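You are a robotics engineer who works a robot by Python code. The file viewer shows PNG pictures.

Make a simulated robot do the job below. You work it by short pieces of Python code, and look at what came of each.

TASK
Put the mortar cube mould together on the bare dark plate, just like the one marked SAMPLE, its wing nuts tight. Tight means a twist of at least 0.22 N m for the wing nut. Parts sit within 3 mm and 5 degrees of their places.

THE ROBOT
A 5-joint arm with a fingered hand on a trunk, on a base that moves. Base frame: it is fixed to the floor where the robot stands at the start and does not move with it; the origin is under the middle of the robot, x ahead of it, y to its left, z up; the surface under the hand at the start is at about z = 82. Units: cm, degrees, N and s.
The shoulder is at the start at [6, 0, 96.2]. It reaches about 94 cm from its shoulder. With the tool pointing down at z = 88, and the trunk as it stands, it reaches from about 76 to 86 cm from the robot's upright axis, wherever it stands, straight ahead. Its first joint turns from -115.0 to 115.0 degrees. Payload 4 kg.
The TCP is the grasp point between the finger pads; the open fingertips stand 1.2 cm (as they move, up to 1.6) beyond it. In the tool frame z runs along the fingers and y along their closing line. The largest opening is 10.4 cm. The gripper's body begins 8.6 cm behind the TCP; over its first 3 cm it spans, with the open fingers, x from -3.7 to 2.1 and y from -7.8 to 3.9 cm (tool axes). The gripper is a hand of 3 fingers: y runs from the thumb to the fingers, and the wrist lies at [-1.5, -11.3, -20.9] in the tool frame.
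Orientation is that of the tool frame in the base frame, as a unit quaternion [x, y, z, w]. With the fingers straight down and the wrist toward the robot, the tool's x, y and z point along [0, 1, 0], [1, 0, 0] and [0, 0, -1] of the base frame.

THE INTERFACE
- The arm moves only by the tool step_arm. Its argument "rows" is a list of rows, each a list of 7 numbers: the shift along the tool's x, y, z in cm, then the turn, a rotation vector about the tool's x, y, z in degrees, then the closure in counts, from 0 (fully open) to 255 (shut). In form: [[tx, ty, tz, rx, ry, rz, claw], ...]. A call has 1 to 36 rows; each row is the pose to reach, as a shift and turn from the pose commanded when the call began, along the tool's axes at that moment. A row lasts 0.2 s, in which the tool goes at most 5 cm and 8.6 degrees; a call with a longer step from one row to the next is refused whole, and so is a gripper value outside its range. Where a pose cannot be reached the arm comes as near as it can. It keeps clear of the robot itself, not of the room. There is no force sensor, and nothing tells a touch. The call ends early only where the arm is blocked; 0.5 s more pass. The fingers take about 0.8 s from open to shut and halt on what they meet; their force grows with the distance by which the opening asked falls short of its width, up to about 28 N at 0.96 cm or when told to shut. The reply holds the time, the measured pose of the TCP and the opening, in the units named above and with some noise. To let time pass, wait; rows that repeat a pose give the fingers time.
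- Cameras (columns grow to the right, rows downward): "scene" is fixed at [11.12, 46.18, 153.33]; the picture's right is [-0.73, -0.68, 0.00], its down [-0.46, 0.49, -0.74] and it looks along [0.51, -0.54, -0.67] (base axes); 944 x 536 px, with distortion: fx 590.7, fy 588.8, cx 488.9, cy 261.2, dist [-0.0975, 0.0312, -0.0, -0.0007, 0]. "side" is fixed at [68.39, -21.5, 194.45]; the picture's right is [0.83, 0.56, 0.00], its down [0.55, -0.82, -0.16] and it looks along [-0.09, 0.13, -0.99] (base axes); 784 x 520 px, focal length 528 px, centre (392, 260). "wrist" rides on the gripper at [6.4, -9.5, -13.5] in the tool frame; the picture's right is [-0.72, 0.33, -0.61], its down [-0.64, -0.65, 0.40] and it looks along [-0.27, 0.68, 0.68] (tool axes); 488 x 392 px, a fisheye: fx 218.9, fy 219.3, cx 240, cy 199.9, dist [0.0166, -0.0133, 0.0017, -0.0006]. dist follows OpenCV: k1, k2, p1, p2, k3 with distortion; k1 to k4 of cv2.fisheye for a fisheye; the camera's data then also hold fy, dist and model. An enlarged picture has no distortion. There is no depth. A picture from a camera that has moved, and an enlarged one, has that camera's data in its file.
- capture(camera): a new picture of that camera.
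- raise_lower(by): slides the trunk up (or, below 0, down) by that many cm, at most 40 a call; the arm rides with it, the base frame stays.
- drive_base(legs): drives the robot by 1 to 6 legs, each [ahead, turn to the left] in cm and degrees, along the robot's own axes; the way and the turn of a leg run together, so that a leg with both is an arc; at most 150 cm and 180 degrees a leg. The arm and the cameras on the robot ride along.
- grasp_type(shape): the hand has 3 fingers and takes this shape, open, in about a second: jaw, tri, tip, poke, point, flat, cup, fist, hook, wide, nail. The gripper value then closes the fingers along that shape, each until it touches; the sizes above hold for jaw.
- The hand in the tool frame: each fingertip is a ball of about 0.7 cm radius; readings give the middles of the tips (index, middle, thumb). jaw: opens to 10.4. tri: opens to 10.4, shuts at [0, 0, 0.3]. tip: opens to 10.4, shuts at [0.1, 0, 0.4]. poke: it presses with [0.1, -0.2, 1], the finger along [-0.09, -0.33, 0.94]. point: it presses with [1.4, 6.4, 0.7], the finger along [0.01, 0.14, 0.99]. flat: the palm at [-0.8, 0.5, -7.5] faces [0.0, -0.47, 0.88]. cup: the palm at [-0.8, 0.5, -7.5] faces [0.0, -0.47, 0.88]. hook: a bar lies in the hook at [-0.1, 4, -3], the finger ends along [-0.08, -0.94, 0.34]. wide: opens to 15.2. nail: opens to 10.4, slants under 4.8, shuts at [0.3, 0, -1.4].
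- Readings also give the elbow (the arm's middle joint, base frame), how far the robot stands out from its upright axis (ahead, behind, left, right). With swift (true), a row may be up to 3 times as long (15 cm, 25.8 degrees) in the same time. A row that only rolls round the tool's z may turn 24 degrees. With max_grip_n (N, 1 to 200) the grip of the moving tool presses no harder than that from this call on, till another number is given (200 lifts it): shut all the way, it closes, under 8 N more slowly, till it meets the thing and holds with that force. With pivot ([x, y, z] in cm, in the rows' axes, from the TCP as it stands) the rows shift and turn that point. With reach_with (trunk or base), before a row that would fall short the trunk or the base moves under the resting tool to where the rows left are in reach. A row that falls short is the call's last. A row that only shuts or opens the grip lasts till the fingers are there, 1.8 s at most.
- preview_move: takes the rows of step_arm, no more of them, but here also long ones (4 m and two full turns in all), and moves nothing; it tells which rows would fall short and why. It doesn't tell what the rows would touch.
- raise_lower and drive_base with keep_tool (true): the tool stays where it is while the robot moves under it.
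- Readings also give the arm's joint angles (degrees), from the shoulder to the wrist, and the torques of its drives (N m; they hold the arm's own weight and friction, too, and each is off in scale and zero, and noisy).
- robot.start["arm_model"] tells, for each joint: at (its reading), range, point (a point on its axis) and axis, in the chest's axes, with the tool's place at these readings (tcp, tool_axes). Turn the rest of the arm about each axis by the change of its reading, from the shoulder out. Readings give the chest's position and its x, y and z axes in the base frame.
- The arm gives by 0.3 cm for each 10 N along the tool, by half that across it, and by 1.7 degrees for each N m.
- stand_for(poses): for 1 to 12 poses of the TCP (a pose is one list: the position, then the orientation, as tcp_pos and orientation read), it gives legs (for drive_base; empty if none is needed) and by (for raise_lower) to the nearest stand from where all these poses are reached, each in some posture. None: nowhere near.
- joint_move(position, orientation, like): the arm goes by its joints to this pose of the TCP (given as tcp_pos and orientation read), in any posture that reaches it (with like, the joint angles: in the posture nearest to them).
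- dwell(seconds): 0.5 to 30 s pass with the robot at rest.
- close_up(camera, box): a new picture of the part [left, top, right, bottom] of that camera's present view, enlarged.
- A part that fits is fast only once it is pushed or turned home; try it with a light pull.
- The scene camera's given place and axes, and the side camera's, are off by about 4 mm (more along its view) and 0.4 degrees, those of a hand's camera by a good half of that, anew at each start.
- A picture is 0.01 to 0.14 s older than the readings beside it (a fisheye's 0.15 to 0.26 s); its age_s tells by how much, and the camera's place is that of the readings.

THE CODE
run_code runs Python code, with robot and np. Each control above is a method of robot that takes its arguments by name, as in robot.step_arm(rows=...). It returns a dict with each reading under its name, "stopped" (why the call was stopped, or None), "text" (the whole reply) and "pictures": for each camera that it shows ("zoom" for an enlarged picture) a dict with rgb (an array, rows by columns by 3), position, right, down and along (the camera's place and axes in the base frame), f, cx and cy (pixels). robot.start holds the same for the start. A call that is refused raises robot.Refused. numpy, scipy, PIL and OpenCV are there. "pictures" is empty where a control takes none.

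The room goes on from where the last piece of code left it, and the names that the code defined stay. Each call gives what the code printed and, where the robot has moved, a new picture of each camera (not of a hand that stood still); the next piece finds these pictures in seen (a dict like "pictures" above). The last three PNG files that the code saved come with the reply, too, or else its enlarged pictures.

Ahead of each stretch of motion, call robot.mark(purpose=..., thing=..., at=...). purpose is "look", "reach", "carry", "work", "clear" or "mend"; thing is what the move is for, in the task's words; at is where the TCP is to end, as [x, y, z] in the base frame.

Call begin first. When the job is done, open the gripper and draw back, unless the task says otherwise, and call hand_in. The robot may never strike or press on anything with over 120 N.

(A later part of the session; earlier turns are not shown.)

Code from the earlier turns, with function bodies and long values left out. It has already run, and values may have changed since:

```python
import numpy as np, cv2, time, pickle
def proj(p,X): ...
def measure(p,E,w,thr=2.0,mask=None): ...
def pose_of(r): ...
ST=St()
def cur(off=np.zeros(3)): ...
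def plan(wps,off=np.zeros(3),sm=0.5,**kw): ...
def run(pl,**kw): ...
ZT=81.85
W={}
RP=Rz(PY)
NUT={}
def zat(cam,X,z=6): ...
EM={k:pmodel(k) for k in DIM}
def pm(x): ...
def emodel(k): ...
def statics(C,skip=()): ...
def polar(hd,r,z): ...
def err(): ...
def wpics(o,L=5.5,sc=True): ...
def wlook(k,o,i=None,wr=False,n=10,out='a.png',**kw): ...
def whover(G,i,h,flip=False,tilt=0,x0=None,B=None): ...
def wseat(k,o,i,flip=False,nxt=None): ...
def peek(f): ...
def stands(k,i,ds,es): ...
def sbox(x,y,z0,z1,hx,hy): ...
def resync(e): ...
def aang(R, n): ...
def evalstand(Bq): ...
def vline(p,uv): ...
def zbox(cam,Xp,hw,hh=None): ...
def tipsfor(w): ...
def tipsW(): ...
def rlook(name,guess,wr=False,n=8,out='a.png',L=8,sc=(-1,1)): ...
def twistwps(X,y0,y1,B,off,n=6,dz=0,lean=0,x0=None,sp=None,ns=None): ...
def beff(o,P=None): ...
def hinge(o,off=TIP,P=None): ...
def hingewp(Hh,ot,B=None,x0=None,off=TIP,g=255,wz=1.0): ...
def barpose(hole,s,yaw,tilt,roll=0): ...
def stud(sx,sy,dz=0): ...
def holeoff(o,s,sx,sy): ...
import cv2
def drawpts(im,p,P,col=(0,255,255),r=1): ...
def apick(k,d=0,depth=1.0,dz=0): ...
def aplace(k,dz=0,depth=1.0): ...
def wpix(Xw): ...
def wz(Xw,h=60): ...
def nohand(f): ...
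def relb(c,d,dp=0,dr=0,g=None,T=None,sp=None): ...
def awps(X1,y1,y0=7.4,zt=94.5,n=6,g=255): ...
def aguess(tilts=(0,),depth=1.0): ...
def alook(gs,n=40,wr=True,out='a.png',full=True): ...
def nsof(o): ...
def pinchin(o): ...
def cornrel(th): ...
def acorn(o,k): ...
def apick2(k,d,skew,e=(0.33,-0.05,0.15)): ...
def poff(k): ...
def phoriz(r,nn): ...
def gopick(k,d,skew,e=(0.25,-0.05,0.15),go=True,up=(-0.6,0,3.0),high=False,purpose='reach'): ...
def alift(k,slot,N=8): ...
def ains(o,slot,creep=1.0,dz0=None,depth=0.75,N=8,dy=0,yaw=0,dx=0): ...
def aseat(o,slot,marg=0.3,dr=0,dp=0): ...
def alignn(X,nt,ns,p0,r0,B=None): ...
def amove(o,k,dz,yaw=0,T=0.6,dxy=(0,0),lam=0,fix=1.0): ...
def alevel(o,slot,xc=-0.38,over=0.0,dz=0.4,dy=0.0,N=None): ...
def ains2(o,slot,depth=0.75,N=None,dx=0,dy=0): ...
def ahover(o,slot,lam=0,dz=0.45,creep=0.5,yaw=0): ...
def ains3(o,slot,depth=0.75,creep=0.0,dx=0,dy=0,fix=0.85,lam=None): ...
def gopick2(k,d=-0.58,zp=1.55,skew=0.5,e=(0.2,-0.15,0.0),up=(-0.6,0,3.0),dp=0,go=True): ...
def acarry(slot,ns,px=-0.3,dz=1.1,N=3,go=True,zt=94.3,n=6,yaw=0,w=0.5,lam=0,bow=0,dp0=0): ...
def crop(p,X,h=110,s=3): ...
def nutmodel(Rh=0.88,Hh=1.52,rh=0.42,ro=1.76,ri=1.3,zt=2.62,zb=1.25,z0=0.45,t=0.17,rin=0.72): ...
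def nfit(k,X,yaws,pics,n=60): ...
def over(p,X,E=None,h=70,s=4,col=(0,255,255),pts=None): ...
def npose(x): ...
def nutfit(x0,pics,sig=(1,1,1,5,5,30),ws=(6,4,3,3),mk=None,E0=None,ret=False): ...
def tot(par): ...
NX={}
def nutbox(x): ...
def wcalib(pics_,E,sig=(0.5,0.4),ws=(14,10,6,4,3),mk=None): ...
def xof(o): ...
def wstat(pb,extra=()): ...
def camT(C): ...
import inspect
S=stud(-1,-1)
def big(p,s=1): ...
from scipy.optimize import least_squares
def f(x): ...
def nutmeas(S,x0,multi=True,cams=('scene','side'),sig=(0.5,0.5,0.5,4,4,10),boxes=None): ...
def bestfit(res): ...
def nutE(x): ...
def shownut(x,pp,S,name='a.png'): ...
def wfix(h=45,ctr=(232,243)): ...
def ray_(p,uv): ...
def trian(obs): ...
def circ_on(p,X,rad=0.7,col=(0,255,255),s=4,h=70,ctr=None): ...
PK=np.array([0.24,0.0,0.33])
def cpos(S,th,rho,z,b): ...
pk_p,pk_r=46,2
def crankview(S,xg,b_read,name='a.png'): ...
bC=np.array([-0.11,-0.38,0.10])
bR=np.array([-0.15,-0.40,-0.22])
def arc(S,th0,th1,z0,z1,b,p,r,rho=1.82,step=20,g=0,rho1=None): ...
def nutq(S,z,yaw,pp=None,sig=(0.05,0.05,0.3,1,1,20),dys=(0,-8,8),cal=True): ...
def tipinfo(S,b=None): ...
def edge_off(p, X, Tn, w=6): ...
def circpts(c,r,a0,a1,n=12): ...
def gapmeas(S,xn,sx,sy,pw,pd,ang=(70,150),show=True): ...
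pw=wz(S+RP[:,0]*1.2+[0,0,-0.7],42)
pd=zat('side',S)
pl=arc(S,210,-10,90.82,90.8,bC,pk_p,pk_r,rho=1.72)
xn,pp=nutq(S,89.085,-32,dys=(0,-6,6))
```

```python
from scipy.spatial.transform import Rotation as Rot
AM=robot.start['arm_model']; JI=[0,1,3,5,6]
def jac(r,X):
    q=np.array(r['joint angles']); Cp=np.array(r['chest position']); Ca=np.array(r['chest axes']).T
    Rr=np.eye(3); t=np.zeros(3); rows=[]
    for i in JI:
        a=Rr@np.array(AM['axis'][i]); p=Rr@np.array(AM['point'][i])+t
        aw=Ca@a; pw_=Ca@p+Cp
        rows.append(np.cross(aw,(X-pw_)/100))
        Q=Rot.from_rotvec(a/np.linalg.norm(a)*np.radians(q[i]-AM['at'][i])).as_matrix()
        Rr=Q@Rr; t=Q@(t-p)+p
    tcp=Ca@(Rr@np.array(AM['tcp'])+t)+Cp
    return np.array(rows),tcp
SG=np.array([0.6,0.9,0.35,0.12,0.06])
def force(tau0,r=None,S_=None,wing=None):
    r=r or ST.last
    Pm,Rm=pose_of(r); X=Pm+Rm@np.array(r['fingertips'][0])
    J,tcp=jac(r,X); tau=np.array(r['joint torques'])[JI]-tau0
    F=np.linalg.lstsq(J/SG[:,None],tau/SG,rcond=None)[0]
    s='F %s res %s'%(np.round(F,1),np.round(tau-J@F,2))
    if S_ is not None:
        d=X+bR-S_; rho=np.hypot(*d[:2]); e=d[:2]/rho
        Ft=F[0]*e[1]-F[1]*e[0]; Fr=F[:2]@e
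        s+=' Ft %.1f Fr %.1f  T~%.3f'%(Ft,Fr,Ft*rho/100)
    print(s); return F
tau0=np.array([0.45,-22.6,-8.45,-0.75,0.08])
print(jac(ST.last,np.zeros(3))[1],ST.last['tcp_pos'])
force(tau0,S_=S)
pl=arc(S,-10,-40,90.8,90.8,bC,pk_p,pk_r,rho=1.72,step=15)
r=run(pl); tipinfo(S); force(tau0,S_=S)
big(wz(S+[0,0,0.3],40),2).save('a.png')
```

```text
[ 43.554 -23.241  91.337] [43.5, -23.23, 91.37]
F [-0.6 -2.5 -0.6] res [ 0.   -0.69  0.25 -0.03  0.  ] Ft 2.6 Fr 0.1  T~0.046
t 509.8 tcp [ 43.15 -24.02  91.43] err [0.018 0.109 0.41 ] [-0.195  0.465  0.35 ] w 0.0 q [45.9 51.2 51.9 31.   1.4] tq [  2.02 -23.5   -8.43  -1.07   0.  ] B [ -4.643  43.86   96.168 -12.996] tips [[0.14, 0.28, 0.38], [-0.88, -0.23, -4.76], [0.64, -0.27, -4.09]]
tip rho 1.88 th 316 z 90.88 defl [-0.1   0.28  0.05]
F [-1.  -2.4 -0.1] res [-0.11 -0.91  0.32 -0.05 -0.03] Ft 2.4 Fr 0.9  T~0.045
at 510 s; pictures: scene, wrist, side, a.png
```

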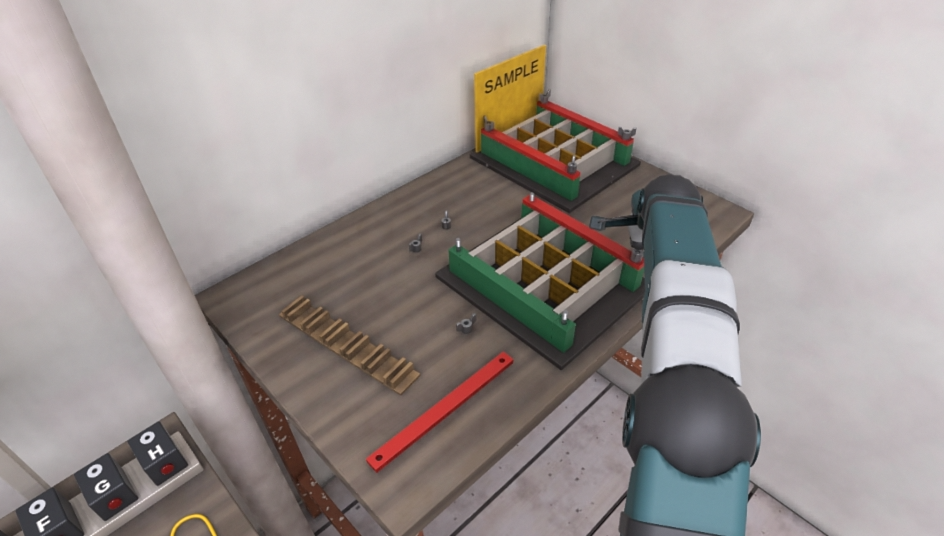

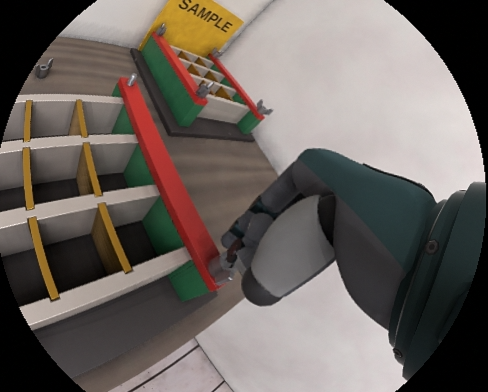

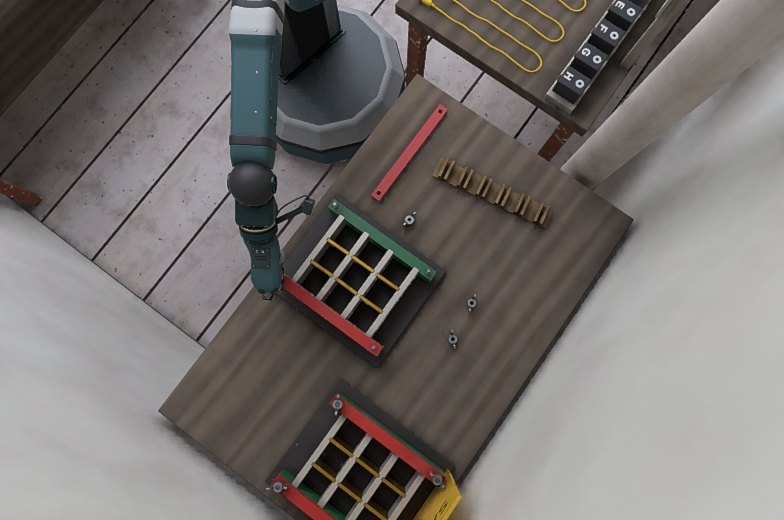

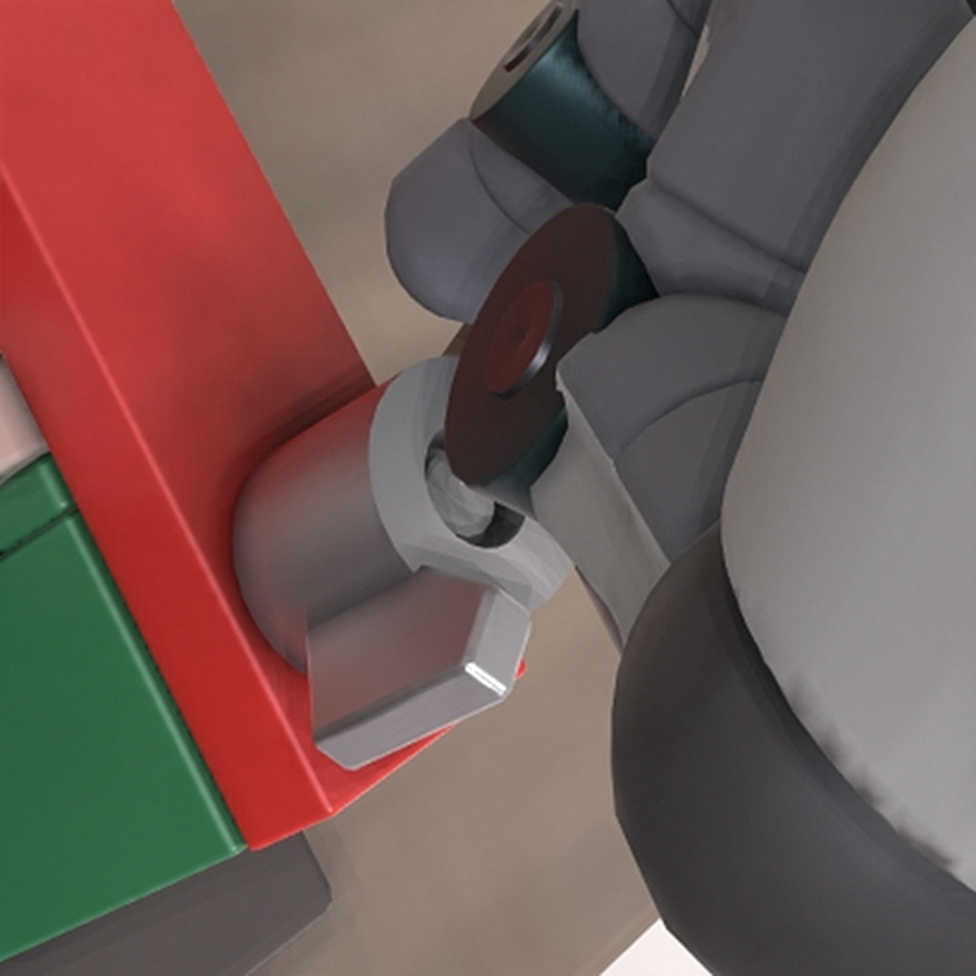

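```python
PK0=PK.copy(); PK=np.array([0.19,0.14,0.355])
def tq_est(S,tau0,r=None):
    r=r or ST.last
    Pm,Rm=pose_of(r); X=Pm+Rm@np.array(r['fingertips'][0])
    J,tcp=jac(r,X); tau=np.array(r['joint torques'])[JI]-tau0
    F=np.linalg.lstsq(J/SG[:,None],tau/SG,rcond=None)[0]
    d=X+bR-S; rho=np.hypot(*d[:2]); e=d[:2]/rho
    return F[0]*e[1]-F[1]*e[0],rho
th=-40
for i in range(5):
    pl=arc(S,th,th-25,90.8,90.8,bC,pk_p,pk_r,rho=1.70,step=12.5); th-=25
    r=run(pl); tipinfo(S); force(tau0,S_=S)
    if tq_est(S,tau0)[0]>5.5: break
print(th)
big(wz(S+[0,0,0.3],40),2).save('a.png')
```

```text
t 510.5 tcp [ 42.52 -24.36  91.14] err [0.013 0.053 0.116] [-0.174  0.444  0.487] w 0.0 q [46.5 50.8 52.6 30.7  1.4] tq [  2.24 -23.27  -8.45  -0.81  -0.02] B [ -4.643  43.86   96.169 -12.996] tips [[0.3, 0.45, 0.42], [-0.88, -0.23, -4.76], [0.64, -0.27, -4.09]]
tip rho 1.97 th 299 z 90.58 defl [0.11 0.31 0.06]
F [-2.1 -1.2  0.3] res [-0.09 -0.42  0.14 -0.03 -0.02] Ft 2.4 Fr 0.0  T~0.047
t 511.2 tcp [ 41.92 -24.54  91.23] err [0.131 0.03  0.206] [-0.26   0.387  0.522] w 0.0 q [47.  50.3 53.5 30.3  1.4] tq [  2.34 -22.89  -7.8   -0.6   -0.03] B [ -4.643  43.859  96.169 -12.996] tips [[0.3, 0.45, 0.42], [-0.88, -0.23, -4.76], [0.64, -0.27, -4.09]]
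tip rho 1.94 th 280 z 90.67 defl [0.11 0.31 0.06]
F [-2.4 -0.7 -0.5] res [-0.05 -0.72  0.26 -0.04 -0.01] Ft 2.5 Fr 0.3  T~0.049
t 512.2 tcp [ 41.25 -24.35  91.3 ] err [0.179 0.059 0.276] [-0.232  0.35   0.339] w 0.0 q [47.4 49.1 55.6 29.4  1.5] tq [  2.5  -22.44  -8.05  -0.15  -0.04] B [ -4.643  43.859  96.169 -12.996] tips [[0.3, 0.45, 0.42], [-0.88, -0.23, -4.76], [0.64, -0.27, -4.09]]
tip rho 1.76 th 259 z 90.74 defl [0.11 0.31 0.06]
F [-4.   1.7  0.6] res [ 0.04  0.44 -0.16  0.02  0.01] Ft 4.3 Fr -0.9  T~0.075
t 513.2 tcp [ 40.61 -24.03  91.3 ] err [ 0.123 -0.07   0.276] [-0.275  0.567  0.395] w 0.0 q [47.6 47.5 58.4 28.1  1.3] tq [  1.66 -22.47  -7.18  -0.03  -0.04] B [ -4.643  43.859  96.17  -12.996] tips [[0.3, 0.45, 0.42], [-0.88, -0.23, -4.76], [0.64, -0.27, -4.09]]
tip rho 1.71 th 235 z 90.74 defl [0.11 0.31 0.06]
F [-3.2  2.2 -0.5] res [-0.04 -0.41  0.15 -0.02 -0.01] Ft 3.9 Fr -0.0  T~0.067
t 514.1 tcp [ 40.15 -23.55  91.44] err [ 0.002 -0.243  0.416] [-0.33   0.318  0.39 ] w 0.0 q [47.6 45.9 61.1 26.8  1.3] tq [  1.13 -22.11  -6.75   0.72  -0.1 ] B [ -4.642  43.857  96.17  -12.996] tips [[0.11, 0.62, 0.51], [-0.88, -0.23, -4.76], [0.64, -0.27, -4.09]]
tip rho 1.92 th 218 z 90.82 defl [-0.08  0.48  0.16]
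F [-5.   6.2  0.4] res [-0.23  0.39 -0.16  0.01 -0.05] Ft 8.0 Fr 0.2  T~0.153
-165
at 514 s; pictures: scene, wrist, side, a.png
```

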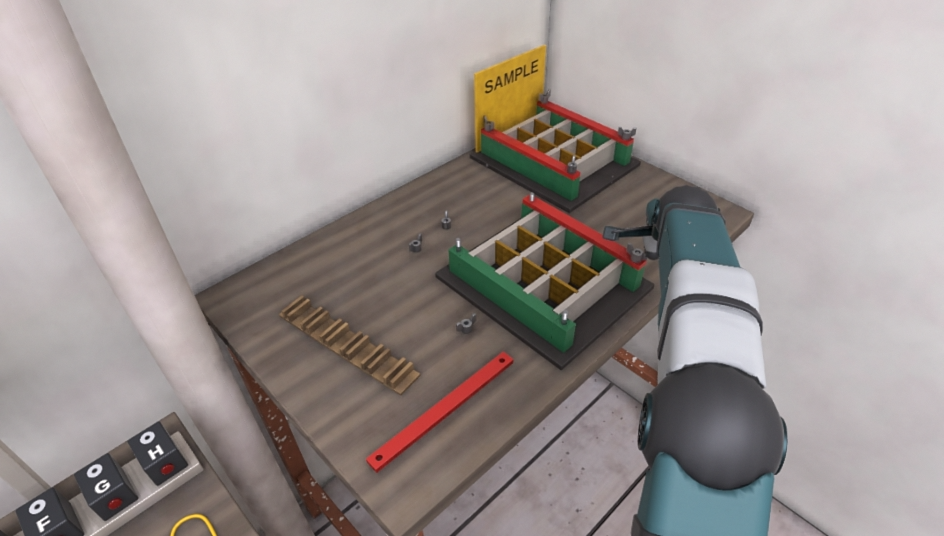

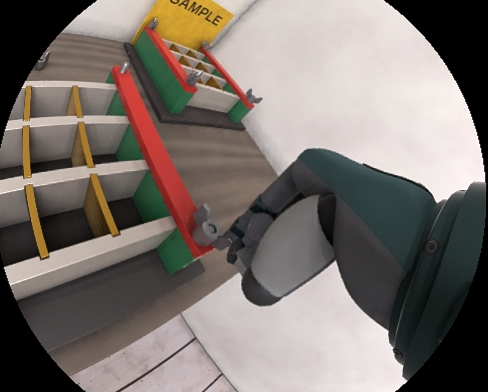

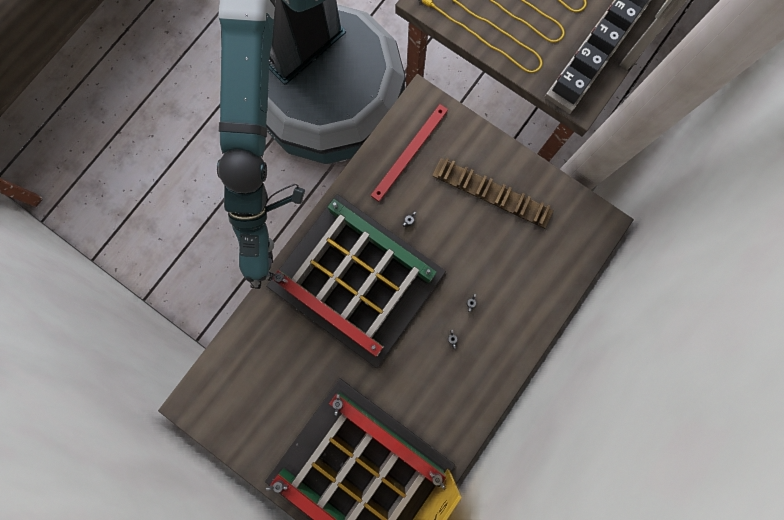

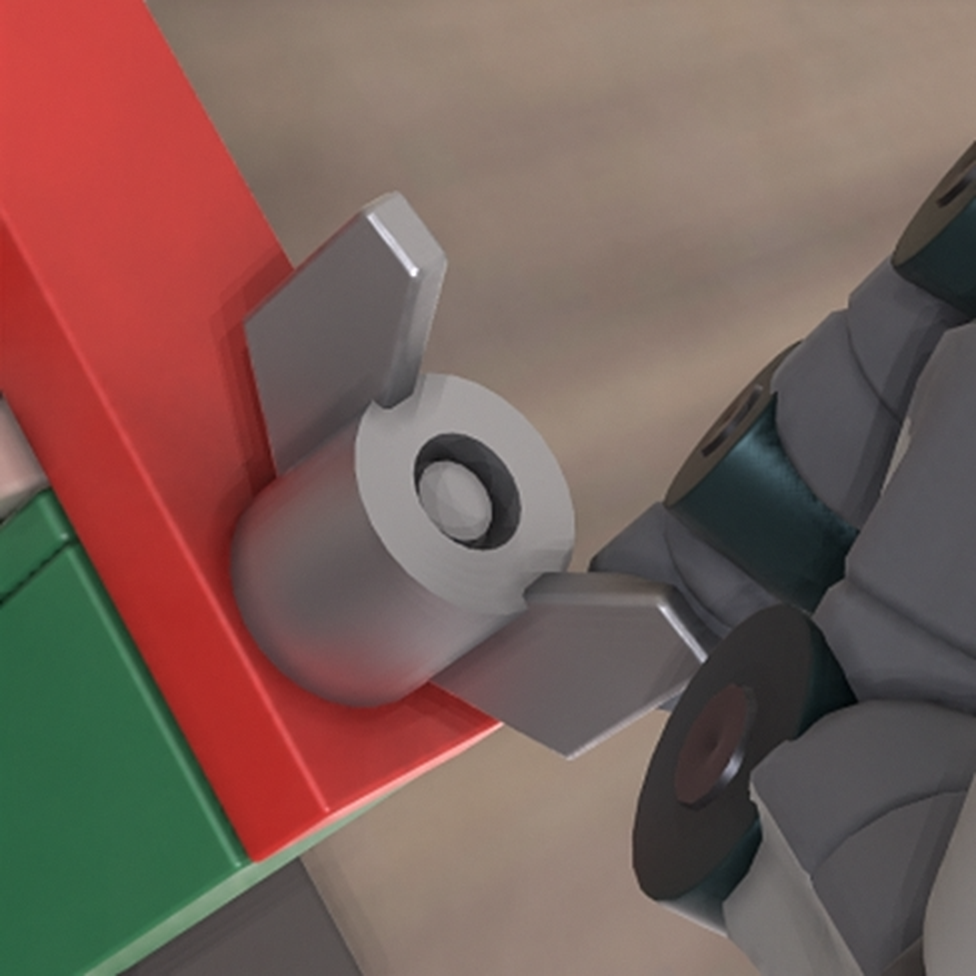

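```python
xn,pp=nutq(S,89.035,10,dys=(0,-6,6))
shownut(xn,pp,S)
print(ST.cmd[1][:,1], cur(PK0))
```

```text
wcal [-0.292  0.454  0.399  0.336  0.019  0.201] 1783 0.9
   [ 41.911 -23.336  89.04   -0.918   0.392   6.56 ] 260 361
   [ 41.911 -23.335  89.04   -0.909   0.402   6.576] 260 361
   [ 41.91  -23.336  89.039  -0.915   0.442   6.555] 259 361
[ 0.46  -0.874  0.156] [ 40.391 -23.236  90.704  46.      2.   ]
at 514 s; pictures: a.png
```

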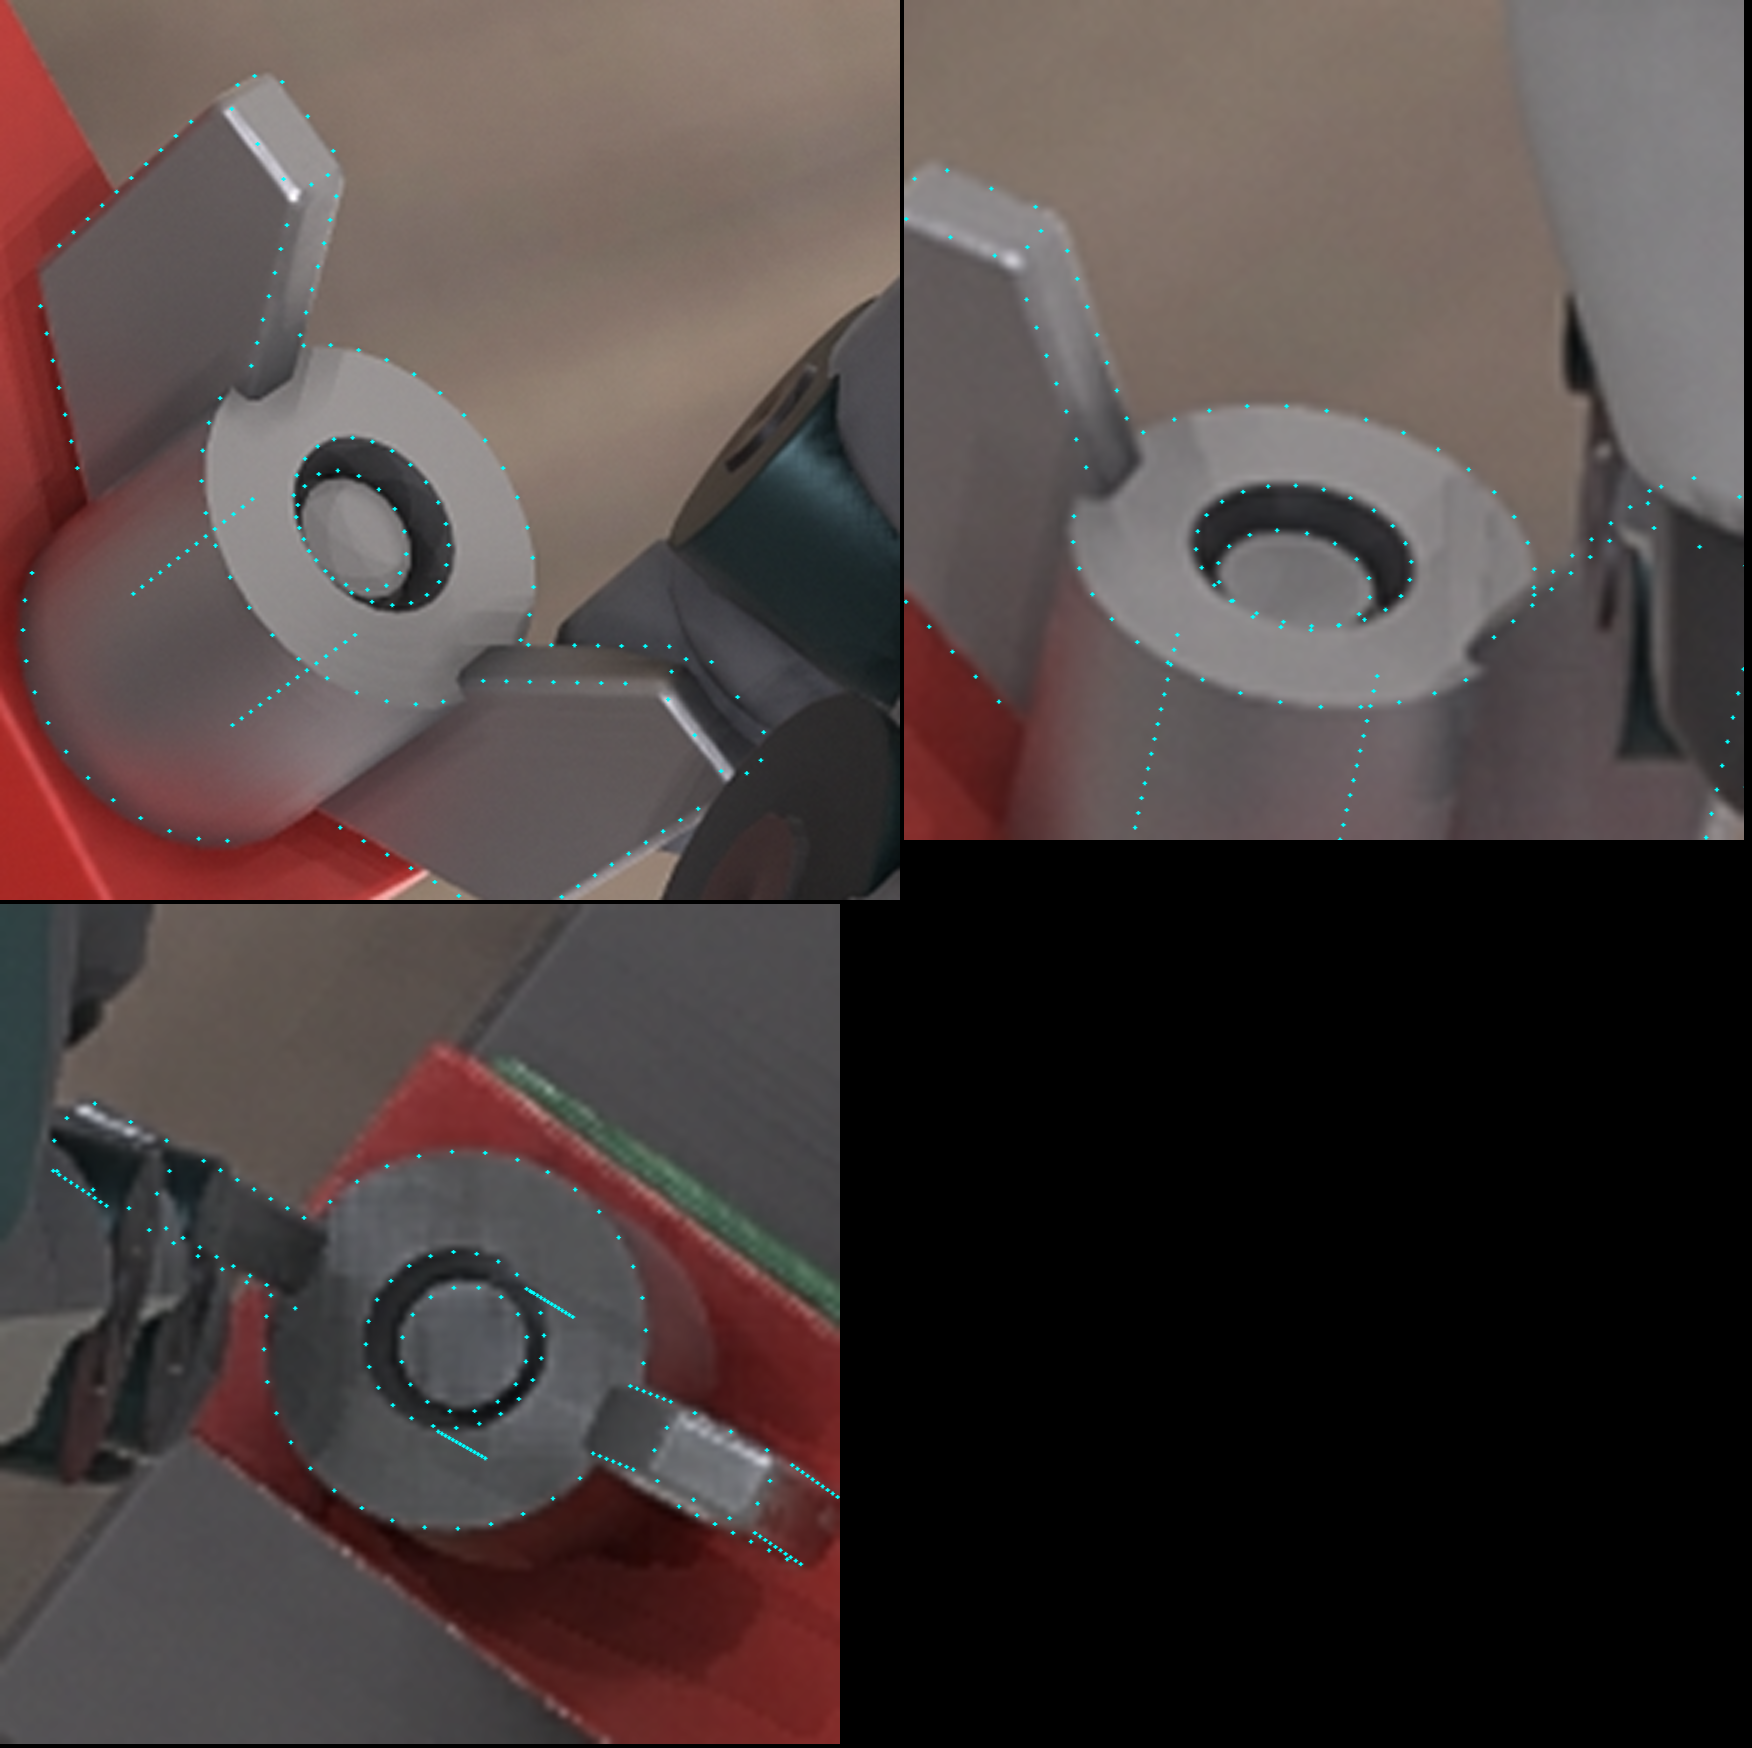

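```python
def wingtorque(S,wing,tau0,r=None,b=None):
    r=r or ST.last
    Pm,Rm=pose_of(r); X=Pm+Rm@np.array(r['fingertips'][0])
    J,tcp=jac(r,X); tau=np.array(r['joint torques'])[JI]-tau0
    F=np.linalg.lstsq(J/SG[:,None],tau/SG,rcond=None)[0]
    d=X+(bR if b is None else b)-S
    w=np.radians(wing); e=np.array([np.cos(w),np.sin(w)])
    if d[:2]@e<0: e=-e
    n=np.array([e[1],-e[0]]); u=d[:2]@e
    Fn=F[:2]@n; Fu=F[:2]@e
    T=(Fn*min(u,1.85)-0.18*Fu*(-1))/100
    print('F',np.round(F,1),'Fn %.1f Fu %.1f u %.2f back %.2f z %.2f  T %.3f'%(Fn,Fu,u,-d[:2]@n,X[2]+bR[2],T),'res',np.round(tau-J@F,2))
    return T
def push(az,d,dz=0,T=0.6):
    c=cur(PK0); a=np.radians(az)
    return run(plan([relb(c,[d*np.cos(a),d*np.sin(a),dz],T=T)],off=PK0))
wingtorque(S,xn[5],tau0)
r=push(90,0.6)
xn,pp=nutq(S,89.035,xn[5]-7,dys=(0,-6,6))
wingtorque(S,xn[5],tau0)
big(pp[0],2).save('a.png')
```

```text
F [-5.   6.2  0.4] Fn 6.8 Fu 4.3 u 1.64 back 1.00 z 90.82  T 0.118 res [-0.23  0.39 -0.16  0.01 -0.05]
t 515.6 tcp [ 40.13 -23.06  91.41] err [-0.018 -0.352  0.386] [-0.204  0.239  0.319] w 0.0 q [47.5 45.1 62.6 26.3  1.5] tq [ -2.9  -21.65  -5.49   1.36   0.07] B [ -4.642  43.857  96.17  -12.997] tips [[0.1, 0.55, 0.36], [-0.88, -0.23, -4.76], [0.64, -0.27, -4.09]]
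 wcal [-0.339  0.555  0.311  0.226 -0.037  0.143] 1810 0.91
   [ 41.905 -23.324  89.036  -0.637   0.584  -8.009] 243 343
   [ 41.902 -23.325  89.036  -0.69    0.664  -8.041] 244 343
   [ 41.909 -23.311  89.033  -0.256   0.339   5.884] 173 268
F [-1.7 11.4 -0.4] Fn 11.0 Fu 3.3 u 1.49 back 0.83 z 90.92  T 0.170 res [-0.01  0.13 -0.05  0.01 -0.  ]
at 516 s; pictures: scene, wrist, side, a.png
```

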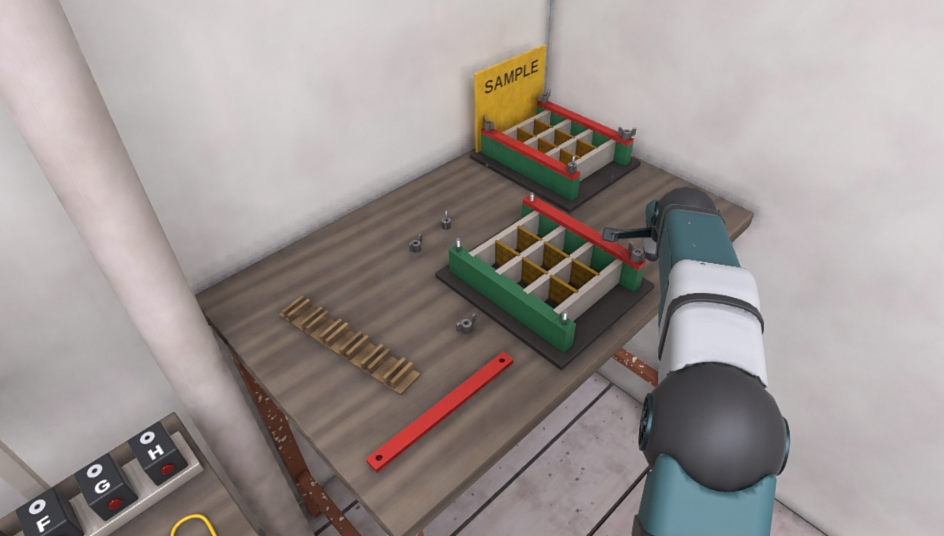

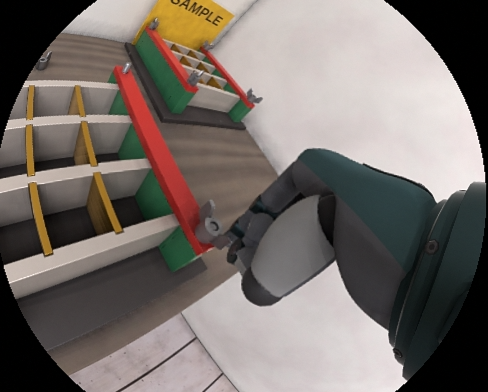

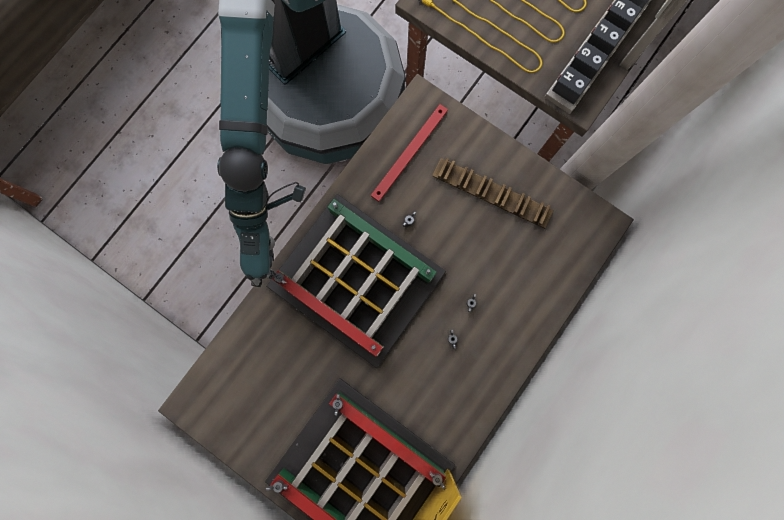

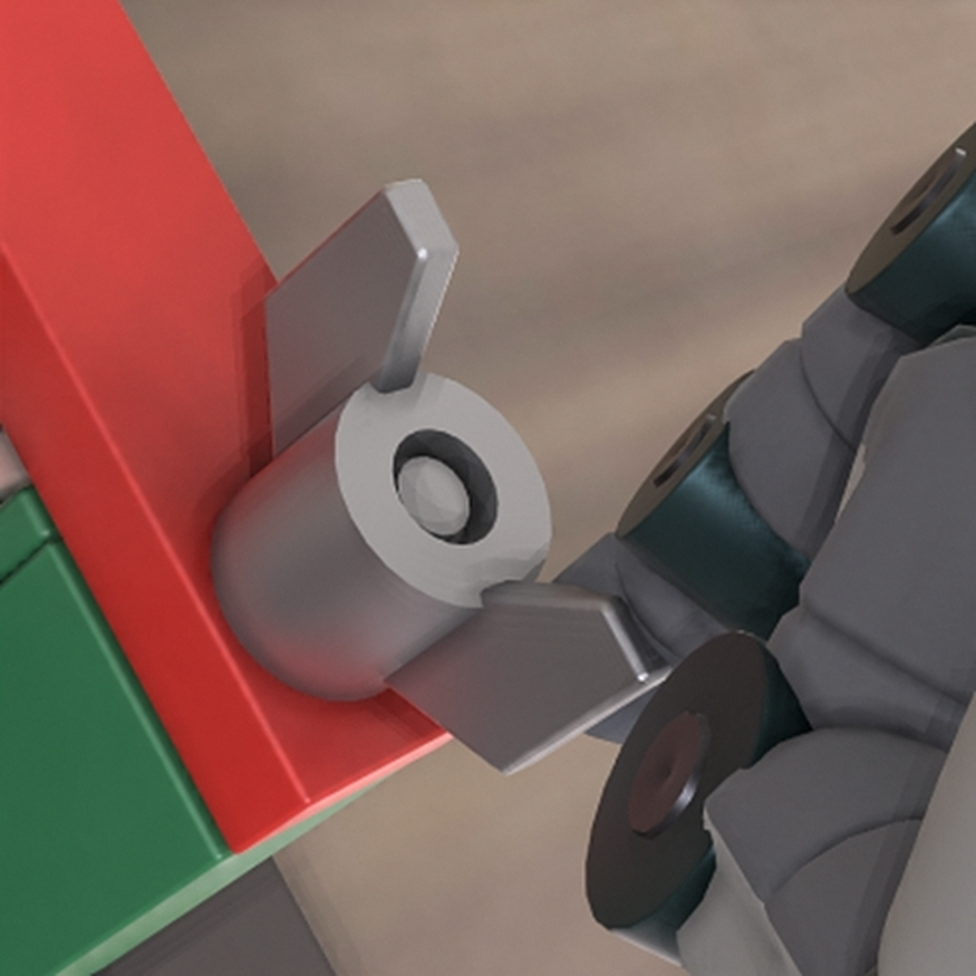

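```python
r=push(74,0.65)
xn,pp=nutq(S,89.03,xn[5]-15,dys=(0,-6,6))
wingtorque(S,xn[5],tau0)
big(pp[0],2).save('a.png')
```

```text
t 517.3 tcp [ 40.08 -22.71  91.42] err [-0.248 -0.625  0.396] [-0.256 -0.019 -0.131] w 0.0 q [47.4 44.2 64.1 25.4  1.6] tq [ -6.31 -20.89  -4.28   2.39   0.14] B [ -4.642  43.855  96.17  -12.997] tips [[0.1, 0.55, 0.36], [-0.88, -0.23, -4.76], [0.64, -0.27, -4.09]]
 wcal [-0.296  0.379  0.227  0.321 -0.108  0.101] 1860 0.9
   [ 41.894 -23.292  89.042   0.346   0.83  -19.636] 243 361
   [ 41.914 -23.306  89.032   0.122   0.112 -30.336] 174 287
   [ 41.896 -23.295  89.04    0.264   0.742 -19.636] 244 362
F [-0.6 18.1 -0.3] Fn 16.9 Fu 6.7 u 1.45 back 0.80 z 90.94  T 0.257 res [-0.04  0.68 -0.26  0.04 -0.01]
at 517 s; pictures: scene, wrist, side, a.png
```

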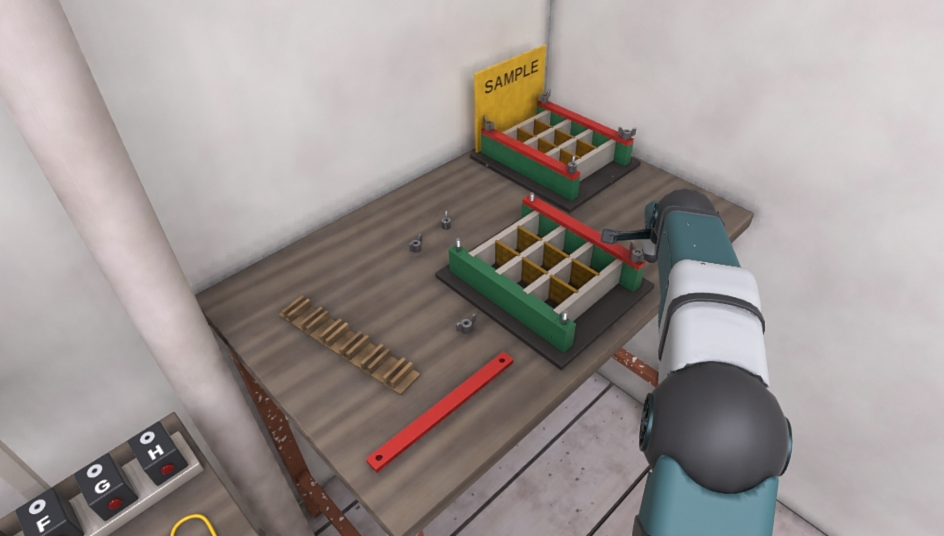

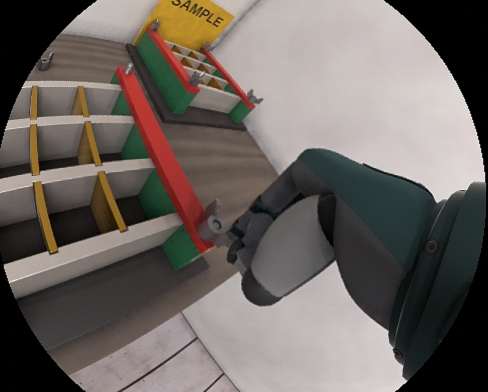

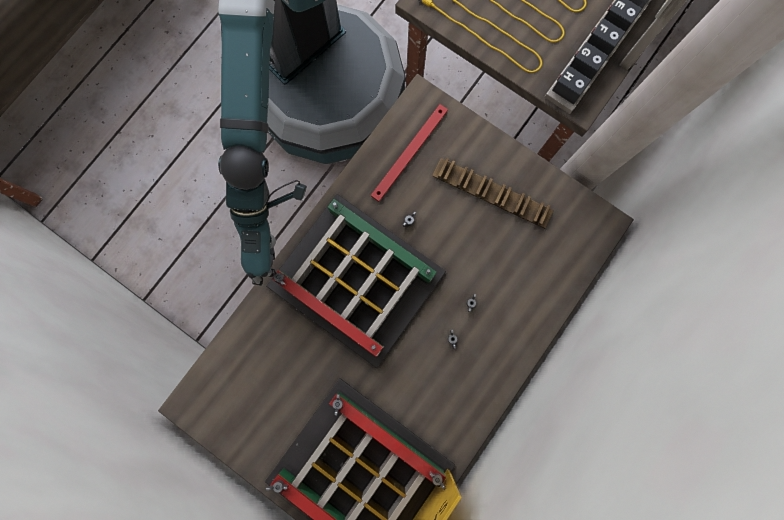

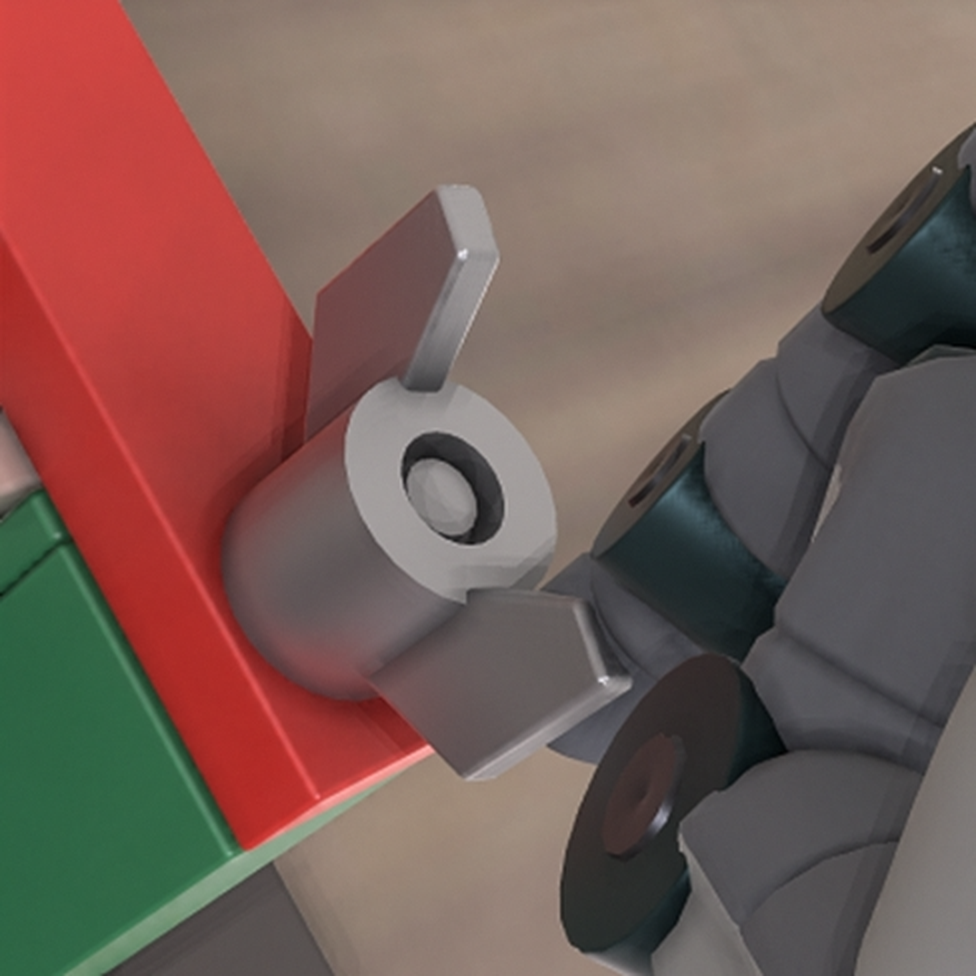

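```python
r=push(60,0.65)
xn,pp=nutq(S,89.03,xn[5]-12,dys=(0,-6,6))
wingtorque(S,xn[5],tau0)
shownut(xn,pp,S)
```

```text
t 519.0 tcp [ 40.19 -22.45  91.43] err [-0.463 -0.926  0.406] [-0.156  0.034 -0.224] w 0.0 q [47.1 43.6 65.1 25.1  1.6] tq [-12.96 -21.5   -4.42   2.59   0.37] B [ -4.642  43.853  96.17  -12.997] tips [[0.12, 0.64, 0.52], [-0.88, -0.23, -4.76], [0.64, -0.27, -4.09]]
 wcal [-0.39   0.408  0.309  0.323  0.055  0.213] 1890 0.9
   [ 41.898 -23.3    89.03    0.185   0.76  -27.178] 231 326
   [ 41.957 -23.299  89.031   0.069  -1.816 -38.644] 163 263
   [ 41.899 -23.3    89.03    0.194   0.76  -27.191] 230 325
F [ 5.7 23.9  1. ] Fn 23.9 Fu 5.9 u 1.25 back 0.74 z 90.80  T 0.308 res [-0.28  0.89 -0.36  0.04 -0.06]
at 519 s; pictures: scene, wrist, side, a.png
```

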